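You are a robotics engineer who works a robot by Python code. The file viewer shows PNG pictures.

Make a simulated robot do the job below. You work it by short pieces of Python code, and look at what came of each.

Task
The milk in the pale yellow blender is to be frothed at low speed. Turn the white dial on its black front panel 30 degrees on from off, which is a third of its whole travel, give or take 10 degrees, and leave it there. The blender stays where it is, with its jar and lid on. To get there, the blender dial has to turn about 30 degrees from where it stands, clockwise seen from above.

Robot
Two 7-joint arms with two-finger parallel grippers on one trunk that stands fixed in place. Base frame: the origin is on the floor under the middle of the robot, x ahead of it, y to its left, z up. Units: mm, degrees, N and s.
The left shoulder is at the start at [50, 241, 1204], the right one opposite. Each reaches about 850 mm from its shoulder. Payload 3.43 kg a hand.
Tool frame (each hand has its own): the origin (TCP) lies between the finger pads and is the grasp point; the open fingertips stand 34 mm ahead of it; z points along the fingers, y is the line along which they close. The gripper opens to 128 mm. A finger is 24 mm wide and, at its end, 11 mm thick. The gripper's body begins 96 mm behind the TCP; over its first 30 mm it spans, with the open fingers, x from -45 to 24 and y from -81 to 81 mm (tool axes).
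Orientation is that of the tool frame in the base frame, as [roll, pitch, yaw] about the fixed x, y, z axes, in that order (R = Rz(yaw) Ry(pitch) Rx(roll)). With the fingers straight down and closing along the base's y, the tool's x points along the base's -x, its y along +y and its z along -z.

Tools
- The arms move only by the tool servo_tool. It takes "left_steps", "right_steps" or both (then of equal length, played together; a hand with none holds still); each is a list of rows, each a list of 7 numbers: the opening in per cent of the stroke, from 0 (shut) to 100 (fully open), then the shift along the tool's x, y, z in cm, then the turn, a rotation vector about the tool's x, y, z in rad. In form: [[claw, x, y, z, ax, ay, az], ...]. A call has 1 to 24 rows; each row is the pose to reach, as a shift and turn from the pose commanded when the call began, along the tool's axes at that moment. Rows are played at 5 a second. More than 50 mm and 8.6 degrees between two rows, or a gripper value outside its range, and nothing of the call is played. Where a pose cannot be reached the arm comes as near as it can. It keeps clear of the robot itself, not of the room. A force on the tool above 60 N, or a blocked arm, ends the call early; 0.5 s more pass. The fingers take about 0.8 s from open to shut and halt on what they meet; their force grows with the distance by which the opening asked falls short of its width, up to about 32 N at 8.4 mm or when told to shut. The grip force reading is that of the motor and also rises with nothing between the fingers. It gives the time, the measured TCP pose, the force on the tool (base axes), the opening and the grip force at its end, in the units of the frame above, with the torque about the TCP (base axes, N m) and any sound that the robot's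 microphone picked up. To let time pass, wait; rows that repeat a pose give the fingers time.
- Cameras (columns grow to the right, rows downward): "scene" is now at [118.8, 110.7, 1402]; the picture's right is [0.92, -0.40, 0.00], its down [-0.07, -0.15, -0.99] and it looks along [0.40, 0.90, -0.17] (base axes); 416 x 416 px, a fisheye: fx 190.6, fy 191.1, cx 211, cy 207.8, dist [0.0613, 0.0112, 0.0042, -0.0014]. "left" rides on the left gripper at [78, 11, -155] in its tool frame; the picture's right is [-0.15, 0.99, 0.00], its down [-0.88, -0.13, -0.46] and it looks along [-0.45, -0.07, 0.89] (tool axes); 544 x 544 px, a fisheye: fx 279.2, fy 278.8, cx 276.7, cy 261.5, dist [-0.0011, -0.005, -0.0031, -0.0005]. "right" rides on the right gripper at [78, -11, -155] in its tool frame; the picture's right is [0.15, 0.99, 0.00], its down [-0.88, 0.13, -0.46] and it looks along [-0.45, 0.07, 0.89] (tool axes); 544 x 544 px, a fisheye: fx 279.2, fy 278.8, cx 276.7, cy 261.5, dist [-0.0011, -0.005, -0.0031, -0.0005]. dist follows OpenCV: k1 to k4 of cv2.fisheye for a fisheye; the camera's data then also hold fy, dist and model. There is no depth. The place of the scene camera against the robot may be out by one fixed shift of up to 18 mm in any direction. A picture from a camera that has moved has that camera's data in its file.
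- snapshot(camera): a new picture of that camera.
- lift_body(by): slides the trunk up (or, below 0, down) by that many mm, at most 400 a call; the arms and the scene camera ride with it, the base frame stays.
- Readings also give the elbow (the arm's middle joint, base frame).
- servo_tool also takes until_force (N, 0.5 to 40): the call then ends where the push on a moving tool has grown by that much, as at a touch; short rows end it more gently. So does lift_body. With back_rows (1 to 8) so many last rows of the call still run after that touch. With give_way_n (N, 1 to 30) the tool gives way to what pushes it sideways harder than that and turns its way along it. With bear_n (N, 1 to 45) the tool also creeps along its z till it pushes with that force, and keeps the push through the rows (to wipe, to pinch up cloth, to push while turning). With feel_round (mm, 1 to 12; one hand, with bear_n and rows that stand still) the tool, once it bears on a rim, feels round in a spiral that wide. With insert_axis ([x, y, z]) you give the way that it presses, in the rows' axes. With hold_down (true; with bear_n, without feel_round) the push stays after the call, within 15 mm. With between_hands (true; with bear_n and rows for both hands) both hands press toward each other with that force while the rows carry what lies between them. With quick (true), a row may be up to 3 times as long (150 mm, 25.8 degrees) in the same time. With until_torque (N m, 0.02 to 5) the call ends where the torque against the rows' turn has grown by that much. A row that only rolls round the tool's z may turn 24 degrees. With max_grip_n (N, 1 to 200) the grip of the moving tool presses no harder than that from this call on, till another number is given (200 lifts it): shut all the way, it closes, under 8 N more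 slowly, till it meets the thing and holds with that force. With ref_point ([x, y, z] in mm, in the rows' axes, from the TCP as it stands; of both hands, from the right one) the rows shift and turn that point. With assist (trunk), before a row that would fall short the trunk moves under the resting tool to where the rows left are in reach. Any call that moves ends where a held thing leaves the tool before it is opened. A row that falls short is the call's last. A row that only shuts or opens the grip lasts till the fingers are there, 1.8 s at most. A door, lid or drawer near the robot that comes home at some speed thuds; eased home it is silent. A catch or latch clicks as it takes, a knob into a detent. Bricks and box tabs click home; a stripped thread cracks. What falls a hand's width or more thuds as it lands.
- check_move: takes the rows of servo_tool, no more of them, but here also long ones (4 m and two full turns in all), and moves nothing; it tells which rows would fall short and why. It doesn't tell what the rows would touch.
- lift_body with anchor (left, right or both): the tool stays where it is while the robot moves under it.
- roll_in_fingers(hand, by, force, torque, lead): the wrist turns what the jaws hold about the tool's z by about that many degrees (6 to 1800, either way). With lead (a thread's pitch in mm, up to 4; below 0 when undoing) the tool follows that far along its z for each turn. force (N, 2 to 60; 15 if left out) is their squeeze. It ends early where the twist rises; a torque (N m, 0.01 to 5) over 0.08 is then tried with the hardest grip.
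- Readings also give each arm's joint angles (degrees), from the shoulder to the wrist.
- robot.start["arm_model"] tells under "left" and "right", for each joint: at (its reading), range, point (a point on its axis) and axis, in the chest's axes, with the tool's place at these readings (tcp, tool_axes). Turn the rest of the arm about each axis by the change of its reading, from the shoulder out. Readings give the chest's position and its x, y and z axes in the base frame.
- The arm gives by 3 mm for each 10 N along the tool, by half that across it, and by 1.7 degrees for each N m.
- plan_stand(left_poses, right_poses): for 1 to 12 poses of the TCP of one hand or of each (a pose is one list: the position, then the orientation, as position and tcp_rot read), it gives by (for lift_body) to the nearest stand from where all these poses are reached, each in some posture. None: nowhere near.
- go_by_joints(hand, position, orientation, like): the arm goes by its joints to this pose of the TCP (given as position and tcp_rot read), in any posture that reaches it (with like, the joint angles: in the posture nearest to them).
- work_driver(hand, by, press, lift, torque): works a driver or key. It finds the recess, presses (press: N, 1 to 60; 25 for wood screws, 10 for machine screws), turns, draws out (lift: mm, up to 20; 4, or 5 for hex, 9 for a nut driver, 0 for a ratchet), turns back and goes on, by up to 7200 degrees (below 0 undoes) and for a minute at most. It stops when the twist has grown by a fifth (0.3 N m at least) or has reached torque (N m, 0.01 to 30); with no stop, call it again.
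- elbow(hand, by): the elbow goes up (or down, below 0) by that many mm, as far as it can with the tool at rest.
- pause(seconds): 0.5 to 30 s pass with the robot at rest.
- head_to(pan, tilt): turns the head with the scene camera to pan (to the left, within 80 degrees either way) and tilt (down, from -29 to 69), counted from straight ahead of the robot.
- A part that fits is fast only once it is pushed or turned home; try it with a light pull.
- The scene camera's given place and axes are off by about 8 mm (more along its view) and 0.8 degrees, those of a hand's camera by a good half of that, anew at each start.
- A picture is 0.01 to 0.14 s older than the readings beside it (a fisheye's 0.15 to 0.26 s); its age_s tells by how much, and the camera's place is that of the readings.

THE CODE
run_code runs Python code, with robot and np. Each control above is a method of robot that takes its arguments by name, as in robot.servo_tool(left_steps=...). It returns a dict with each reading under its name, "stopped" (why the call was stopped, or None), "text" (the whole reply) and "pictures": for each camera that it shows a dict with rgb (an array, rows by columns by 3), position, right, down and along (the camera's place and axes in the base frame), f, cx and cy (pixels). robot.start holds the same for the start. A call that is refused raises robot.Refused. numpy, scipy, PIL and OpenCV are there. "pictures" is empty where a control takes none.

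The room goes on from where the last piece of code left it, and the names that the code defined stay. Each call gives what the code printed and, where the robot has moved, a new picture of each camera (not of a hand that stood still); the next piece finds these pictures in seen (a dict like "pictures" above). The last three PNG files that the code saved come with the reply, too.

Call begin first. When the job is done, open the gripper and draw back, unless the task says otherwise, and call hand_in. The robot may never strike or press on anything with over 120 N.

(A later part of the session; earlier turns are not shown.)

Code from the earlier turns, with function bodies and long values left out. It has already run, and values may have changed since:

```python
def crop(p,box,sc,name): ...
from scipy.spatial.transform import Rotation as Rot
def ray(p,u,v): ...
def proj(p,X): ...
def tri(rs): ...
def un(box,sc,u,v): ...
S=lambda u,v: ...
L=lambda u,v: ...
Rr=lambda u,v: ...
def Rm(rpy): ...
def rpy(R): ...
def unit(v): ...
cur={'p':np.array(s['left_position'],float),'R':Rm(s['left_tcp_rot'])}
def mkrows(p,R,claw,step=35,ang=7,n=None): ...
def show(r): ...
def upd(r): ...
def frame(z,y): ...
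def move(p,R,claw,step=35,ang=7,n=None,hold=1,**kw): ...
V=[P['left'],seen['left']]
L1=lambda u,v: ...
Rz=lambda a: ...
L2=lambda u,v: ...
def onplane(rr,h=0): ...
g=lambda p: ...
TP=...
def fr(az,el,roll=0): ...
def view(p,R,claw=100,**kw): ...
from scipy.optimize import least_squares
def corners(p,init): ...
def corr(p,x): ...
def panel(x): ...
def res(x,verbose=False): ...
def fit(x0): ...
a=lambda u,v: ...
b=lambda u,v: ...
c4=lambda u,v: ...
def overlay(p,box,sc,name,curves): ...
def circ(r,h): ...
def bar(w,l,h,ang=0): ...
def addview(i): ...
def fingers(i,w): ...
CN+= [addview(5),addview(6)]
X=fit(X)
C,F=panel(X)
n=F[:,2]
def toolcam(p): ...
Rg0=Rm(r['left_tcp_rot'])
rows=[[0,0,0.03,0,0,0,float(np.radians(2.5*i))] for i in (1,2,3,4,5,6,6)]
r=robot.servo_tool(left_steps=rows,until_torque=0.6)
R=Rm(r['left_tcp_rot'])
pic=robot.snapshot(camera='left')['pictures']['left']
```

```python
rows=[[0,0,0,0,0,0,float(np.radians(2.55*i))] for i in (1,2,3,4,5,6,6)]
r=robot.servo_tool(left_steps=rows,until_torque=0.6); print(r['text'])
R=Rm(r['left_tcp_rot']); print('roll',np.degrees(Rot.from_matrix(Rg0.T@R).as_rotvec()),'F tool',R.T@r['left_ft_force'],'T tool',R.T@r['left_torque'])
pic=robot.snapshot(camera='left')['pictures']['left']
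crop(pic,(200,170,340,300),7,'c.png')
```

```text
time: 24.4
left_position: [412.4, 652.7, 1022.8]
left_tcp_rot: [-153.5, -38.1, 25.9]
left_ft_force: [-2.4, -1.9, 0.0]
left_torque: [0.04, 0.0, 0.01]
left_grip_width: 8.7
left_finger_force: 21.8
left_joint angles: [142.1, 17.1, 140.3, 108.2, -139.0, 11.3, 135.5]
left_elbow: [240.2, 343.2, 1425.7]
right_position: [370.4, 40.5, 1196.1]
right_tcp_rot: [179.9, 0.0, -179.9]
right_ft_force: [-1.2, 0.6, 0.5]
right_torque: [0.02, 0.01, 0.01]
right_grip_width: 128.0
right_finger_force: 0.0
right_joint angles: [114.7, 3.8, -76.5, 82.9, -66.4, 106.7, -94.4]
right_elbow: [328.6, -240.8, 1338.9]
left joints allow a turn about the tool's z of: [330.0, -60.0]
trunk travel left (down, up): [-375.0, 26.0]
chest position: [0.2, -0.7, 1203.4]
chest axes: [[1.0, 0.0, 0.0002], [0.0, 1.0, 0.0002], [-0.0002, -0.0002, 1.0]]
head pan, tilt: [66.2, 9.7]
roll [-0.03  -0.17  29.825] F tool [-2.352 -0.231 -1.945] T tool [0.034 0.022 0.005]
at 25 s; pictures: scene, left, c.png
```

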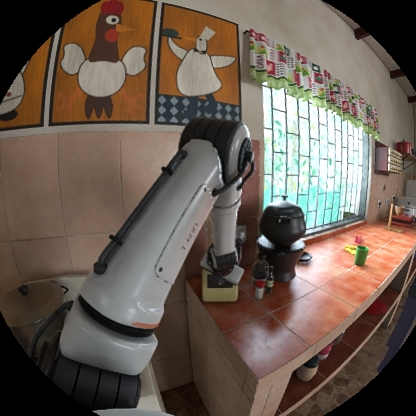

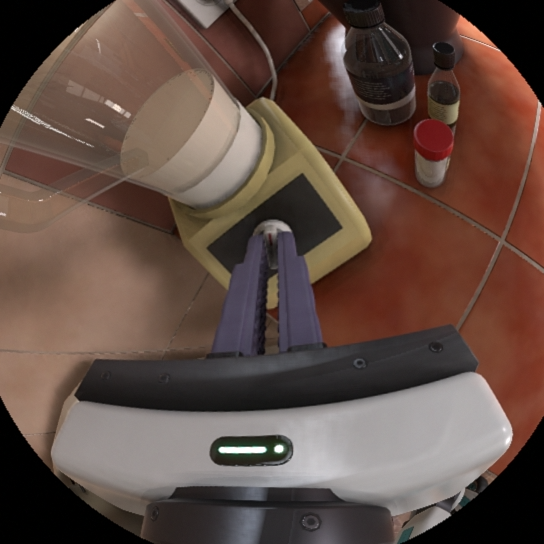

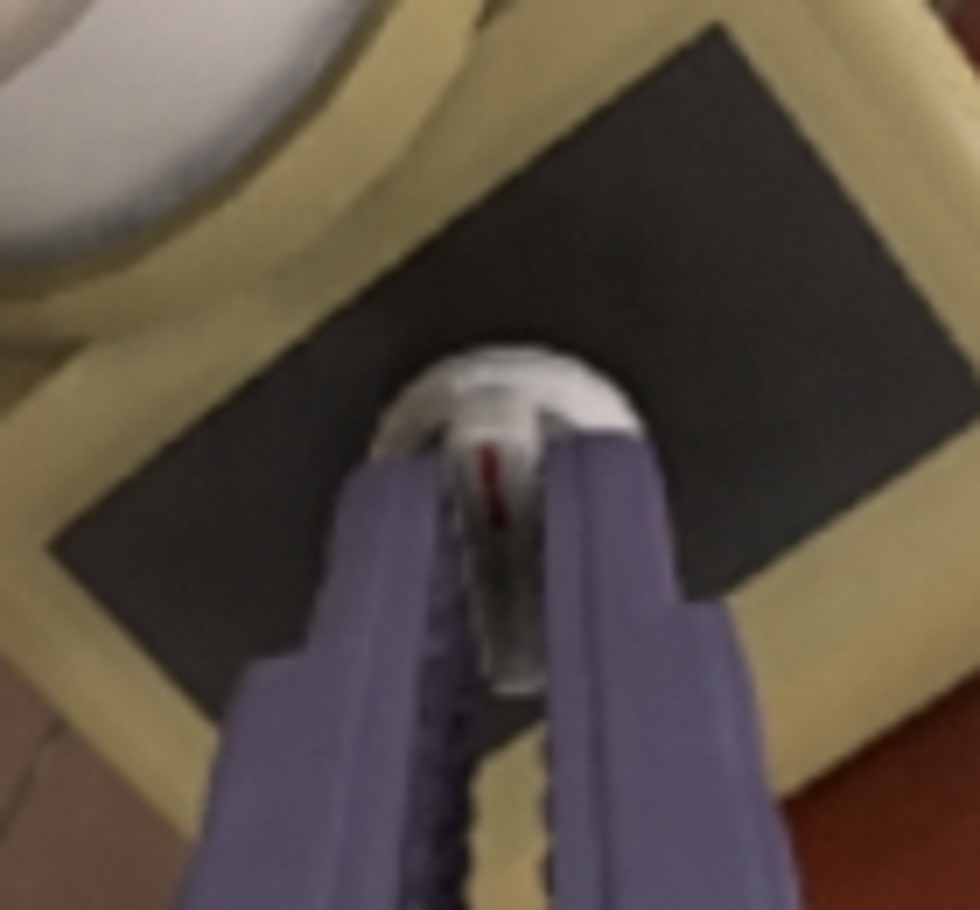

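```python
r=robot.servo_tool(left_steps=[[24,0,0,0,0,0,0]]*3); show(r)
assert r['left_grip_width']>24
r=robot.servo_tool(left_steps=[[24,0,0,-1.0*i,0,0,0] for i in (1,2,3.5,5,6.5,6.5)]); show(r); upd(r)
r=view(C+n*120,fr(65,42),claw=60,ang=5)
print(r['text'].split('right_position')[0])
i=len(V)-1
cn=addview(i)
def pnp(p,cn):
    w,h=X[11:13]; q0=corr(p,X[:6])
    f=lambda x: np.r_[np.concatenate([(proj(corr(q0,x),C+F@[a*w/2,b*h/2,0])-cn[k])/.3 for k,(a,b) in enumerate([(-1,1),(1,1),(1,-1),(-1,-1)])]),x[:3]/1.,x[3:]/.2]
    o=least_squares(f,np.zeros(6)); print('pose correction',o.x,'cost',o.cost*2); return corr(q0,o.x)
q=pnp(V[i],cn)
u=proj(q,C).round().astype(int)
overlay(q,(u[0]-60,u[1]-45,u[0]+60,u[1]+45),8,'a.png',[(bar(8.5,31,29,30),(255,0,0)),(bar(X[11],X[12],0),(0,255,255))])
# red mark's angle
def redang(q):
    im=q['rgb'].astype(float); u=proj(q,C+n*29).round().astype(int); pts=[];ws=[]
    for y in range(u[1]-25,u[1]+25):
        for x in range(u[0]-25,u[0]+25):
            wv=im[y,x,0]/(im[y,x,1]+5)-1.3
            if wv>0 and im[y,x,0]>60:
                o,d=ray(q,x,y); t=((C+n*29.5-o)@n)/(d@n); w_=(F.T@(o+t*d-C))[:2]
                if np.linalg.norm(w_)<17: pts.append(w_); ws.append(wv)
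    pts=np.array(pts);ws=np.array(ws); m=np.average(pts,0,ws); ev=np.linalg.eigh(np.cov(pts.T,aweights=ws))[1][:,-1]; ev*=np.sign(ev[1])
    return len(pts),m,np.degrees(np.arctan2(*m)),np.degrees(np.arctan2(*ev))
print('now',redang(q)); print('before',redang(pnp(V[5],CN[5])))
```

```text
stopped: None t 28.2
  left_position [414.2, 653.2, 1022.2]
  left_tcp_rot [-153.5, -38.0, 25.8]
  left_ft_force [-0.2, -0.1, -0.6]
  left_torque [0.0, 0.01, 0.0]
  left_grip_width 30.8
  left_finger_force 0.1
  left_joint angles [141.5, 16.4, 139.7, 108.0, -142.1, 10.5, 139.2]
  left_elbow [246.7, 337.1, 1427.4]
stopped: None t 30.1
  left_position [392.4, 610.0, 1069.4]
  left_tcp_rot [-153.5, -38.0, 25.8]
  left_ft_force [-0.1, 1.0, -0.8]
  left_torque [-0.03, 0.01, -0.01]
  left_grip_width 30.8
  left_finger_force 0.0
  left_joint angles [149.1, 5.8, 137.5, 118.1, -138.3, 7.4, 137.9]
  left_elbow [217.9, 285.3, 1456.4]
stopped: None t 32.3
  left_position [392.7, 607.8, 1069.6]
  left_tcp_rot [179.8, -47.9, 65.1]
  left_ft_force [0.7, 0.0, 0.1]
  left_torque [-0.01, -0.01, -0.01]
  left_grip_width 76.7
  left_finger_force 0.1
  left_joint angles [152.9, 10.0, 141.6, 119.6, -127.7, 16.0, 154.0]
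  left_elbow [202.1, 309.0, 1466.3]
time: 32.3
left_position: [392.7, 607.8, 1069.6]
left_tcp_rot: [179.8, -47.9, 65.1]
left_ft_force: [0.7, 0.0, 0.1]
left_mean force: [-0.26, -0.01, 0.4]
left_torque: [-0.01, -0.01, -0.01]
left_grip_width: 76.7
left_finger_force: 0.1
left_joint angles: [152.9, 10.0, 141.6, 119.6, -127.7, 16.0, 154.0]
left_elbow: [202.1, 309.0, 1466.3]

pose correction [-0.305  0.737 -0.373 -0.149 -0.072  0.015] cost 1.8345100691996663
now (17, array([4.813, 9.012]), np.float64(28.107095956409538), np.float64(29.809672817243104))
pose correction [ 0.095 -0.831  0.597  0.144  0.009  0.074] cost 2.2410982592635764
before (21, array([-0.196, 10.479]), np.float64(-1.0743101734369005), np.float64(0.11138192331222384))
at 33 s; pictures: scene, left, a.png
```

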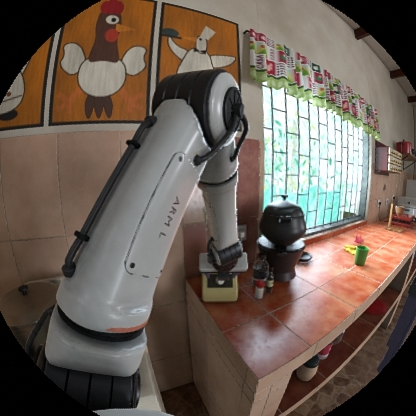

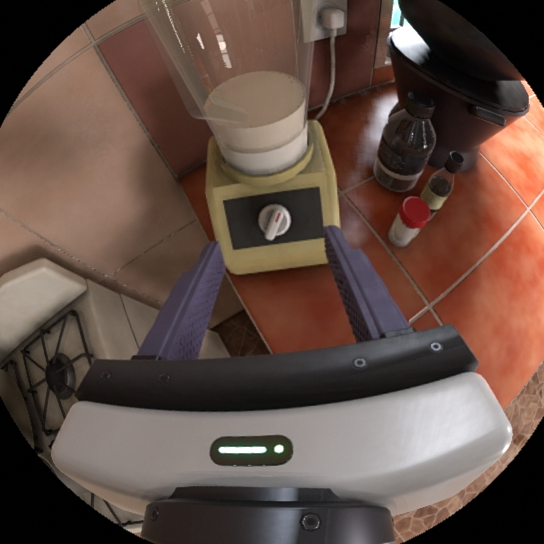

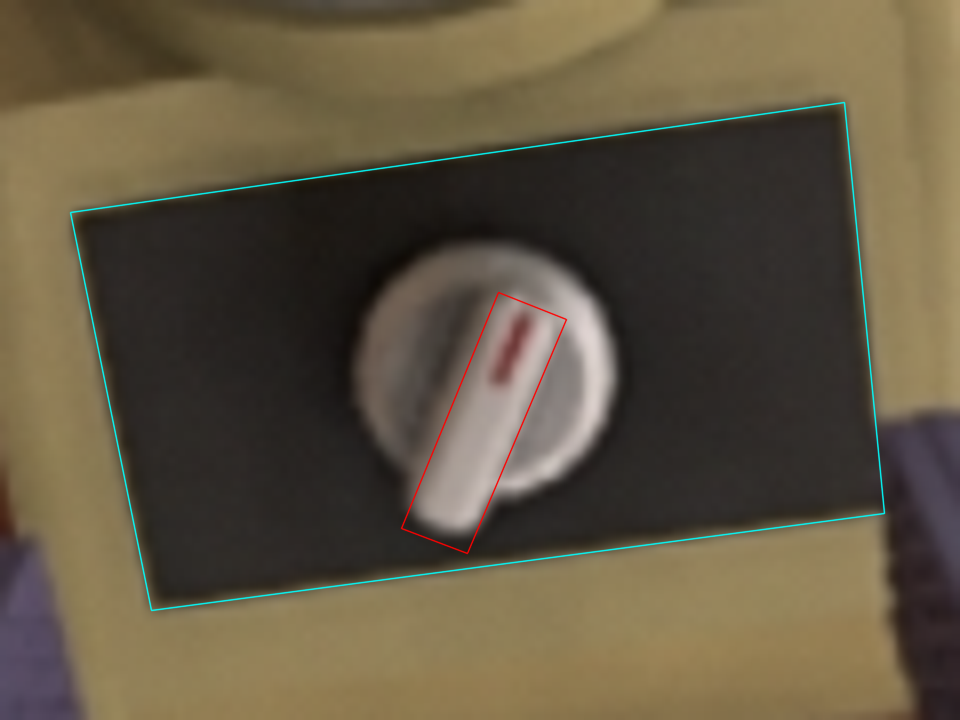

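```python
R=fr(65,42); p=C+n*120-R[:,2]*50+np.array([0,0,15])
print(robot.check_move(left_steps=mkrows(p,R,100,step=20))['text'])
r=move(p,R,100,step=20)
r=robot.pause(seconds=3); print(r['text'].split('right_position')[0])
pic=robot.snapshot(camera='left')['pictures']['left']; V.append(pic)
q=pnp(pic,addview(len(V)-1)); print(redang(q))
crop(pic,(170,0,400,260),4,'a.png')
crop(robot.snapshot(camera='scene')['pictures']['scene'],(170,180,330,340),6,'b.png')
```

```text
every row is in reach
stopped: None t 36.7
  left_position [377.3, 573.9, 1119.1]
  left_tcp_rot [179.8, -48.1, 65.0]
  left_ft_force [-0.2, -0.3, -0.5]
  left_torque [-0.01, 0.02, 0.02]
  left_grip_width 128.2
  left_finger_force 0.1
  left_joint angles [156.5, -5.0, 137.0, 125.6, -118.9, 5.3, 150.4]
  left_elbow [184.2, 228.2, 1478.2]
time: 39.9
left_position: [377.4, 573.8, 1119.4]
left_tcp_rot: [179.8, -48.1, 65.0]
left_ft_force: [-0.3, 1.3, -0.7]
left_mean force: [-0.04, -0.03, -0.01]
left_torque: [-0.01, 0.0, 0.0]
left_grip_width: 128.2
left_finger_force: 0.1
left_joint angles: [156.4, -5.0, 137.0, 125.5, -118.9, 5.3, 150.4]
left_elbow: [184.2, 228.2, 1478.2]

pose correction [-0.436 -0.087  0.295  0.008 -0.11   0.002] cost 0.8831871001358762
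(7, array([4.714, 8.839]), np.float64(28.072651084214236), np.float64(27.0525885804631))
at 41 s; pictures: scene, left, a.png, b.png
```

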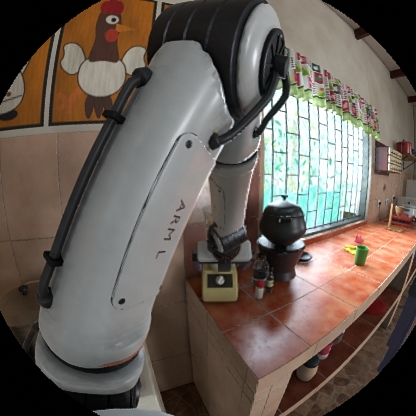

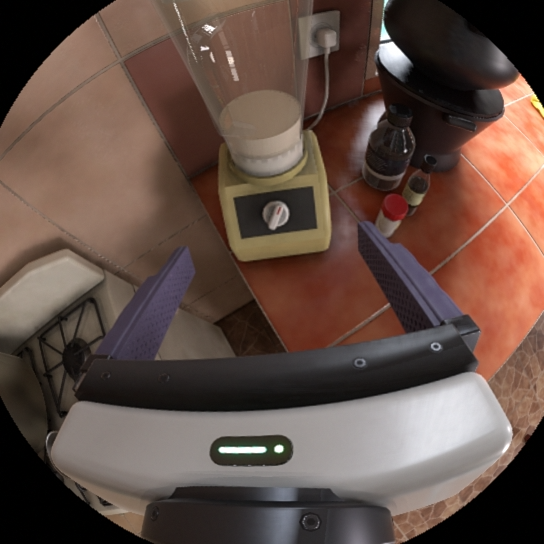

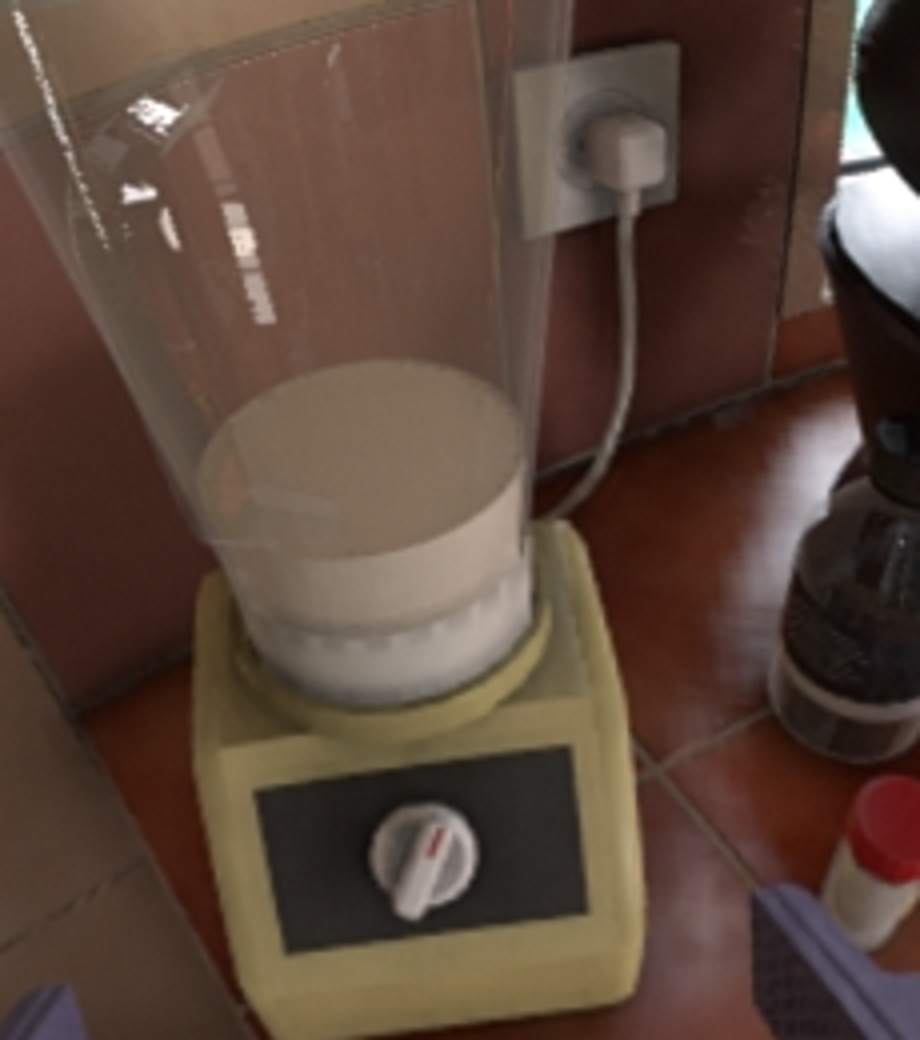

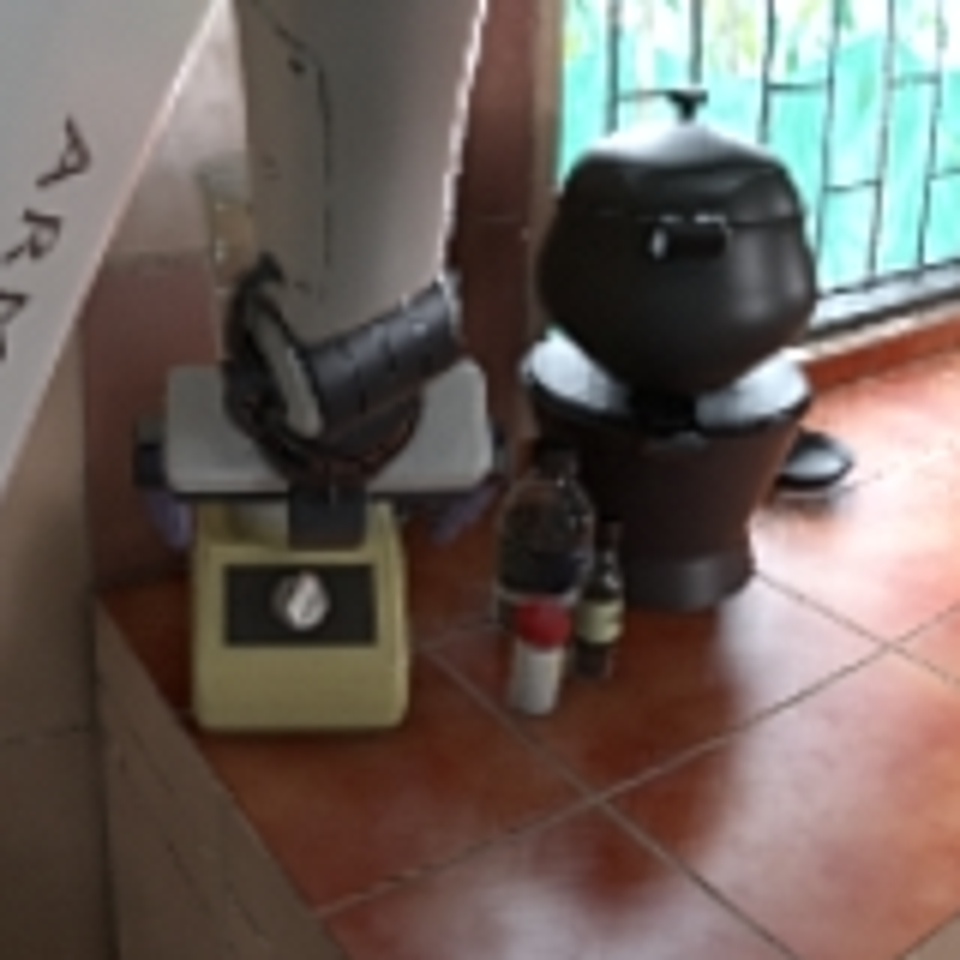

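```python
R=fr(68,33,60); p=cur['p']+np.array([0,-5,-15])
ck=robot.check_move(left_steps=mkrows(p,R,100,ang=6))['text']; print(ck)
if ck.startswith('every row'): r=move(p,R,100,ang=6,hold=2)
```

```text
every row is in reach
stopped: None t 46.1
  left_position [376.2, 569.3, 1103.0]
  left_tcp_rot [-126.8, -24.8, -4.5]
  left_ft_force [0.2, 1.0, -0.1]
  left_torque [-0.02, -0.01, -0.01]
  left_grip_width 128.2
  left_finger_force 0.0
  left_joint angles [147.4, -10.3, 139.4, 130.3, -144.3, 18.1, 128.6]
  left_elbow [229.4, 199.5, 1452.6]
at 46 s; pictures: scene, left
```

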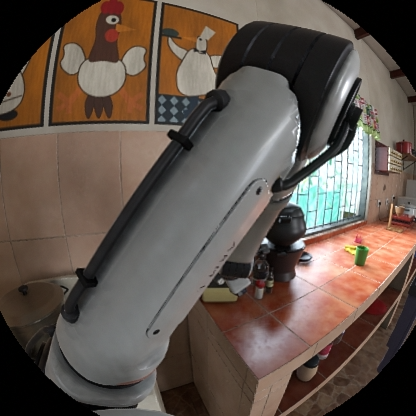

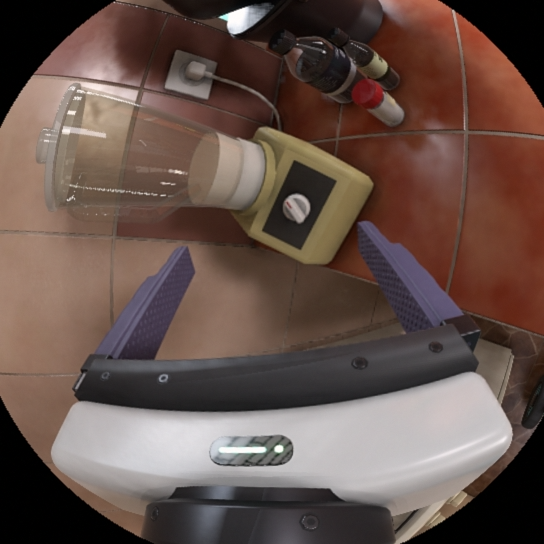

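Request:
hand_in()

```text
Handed in.
```

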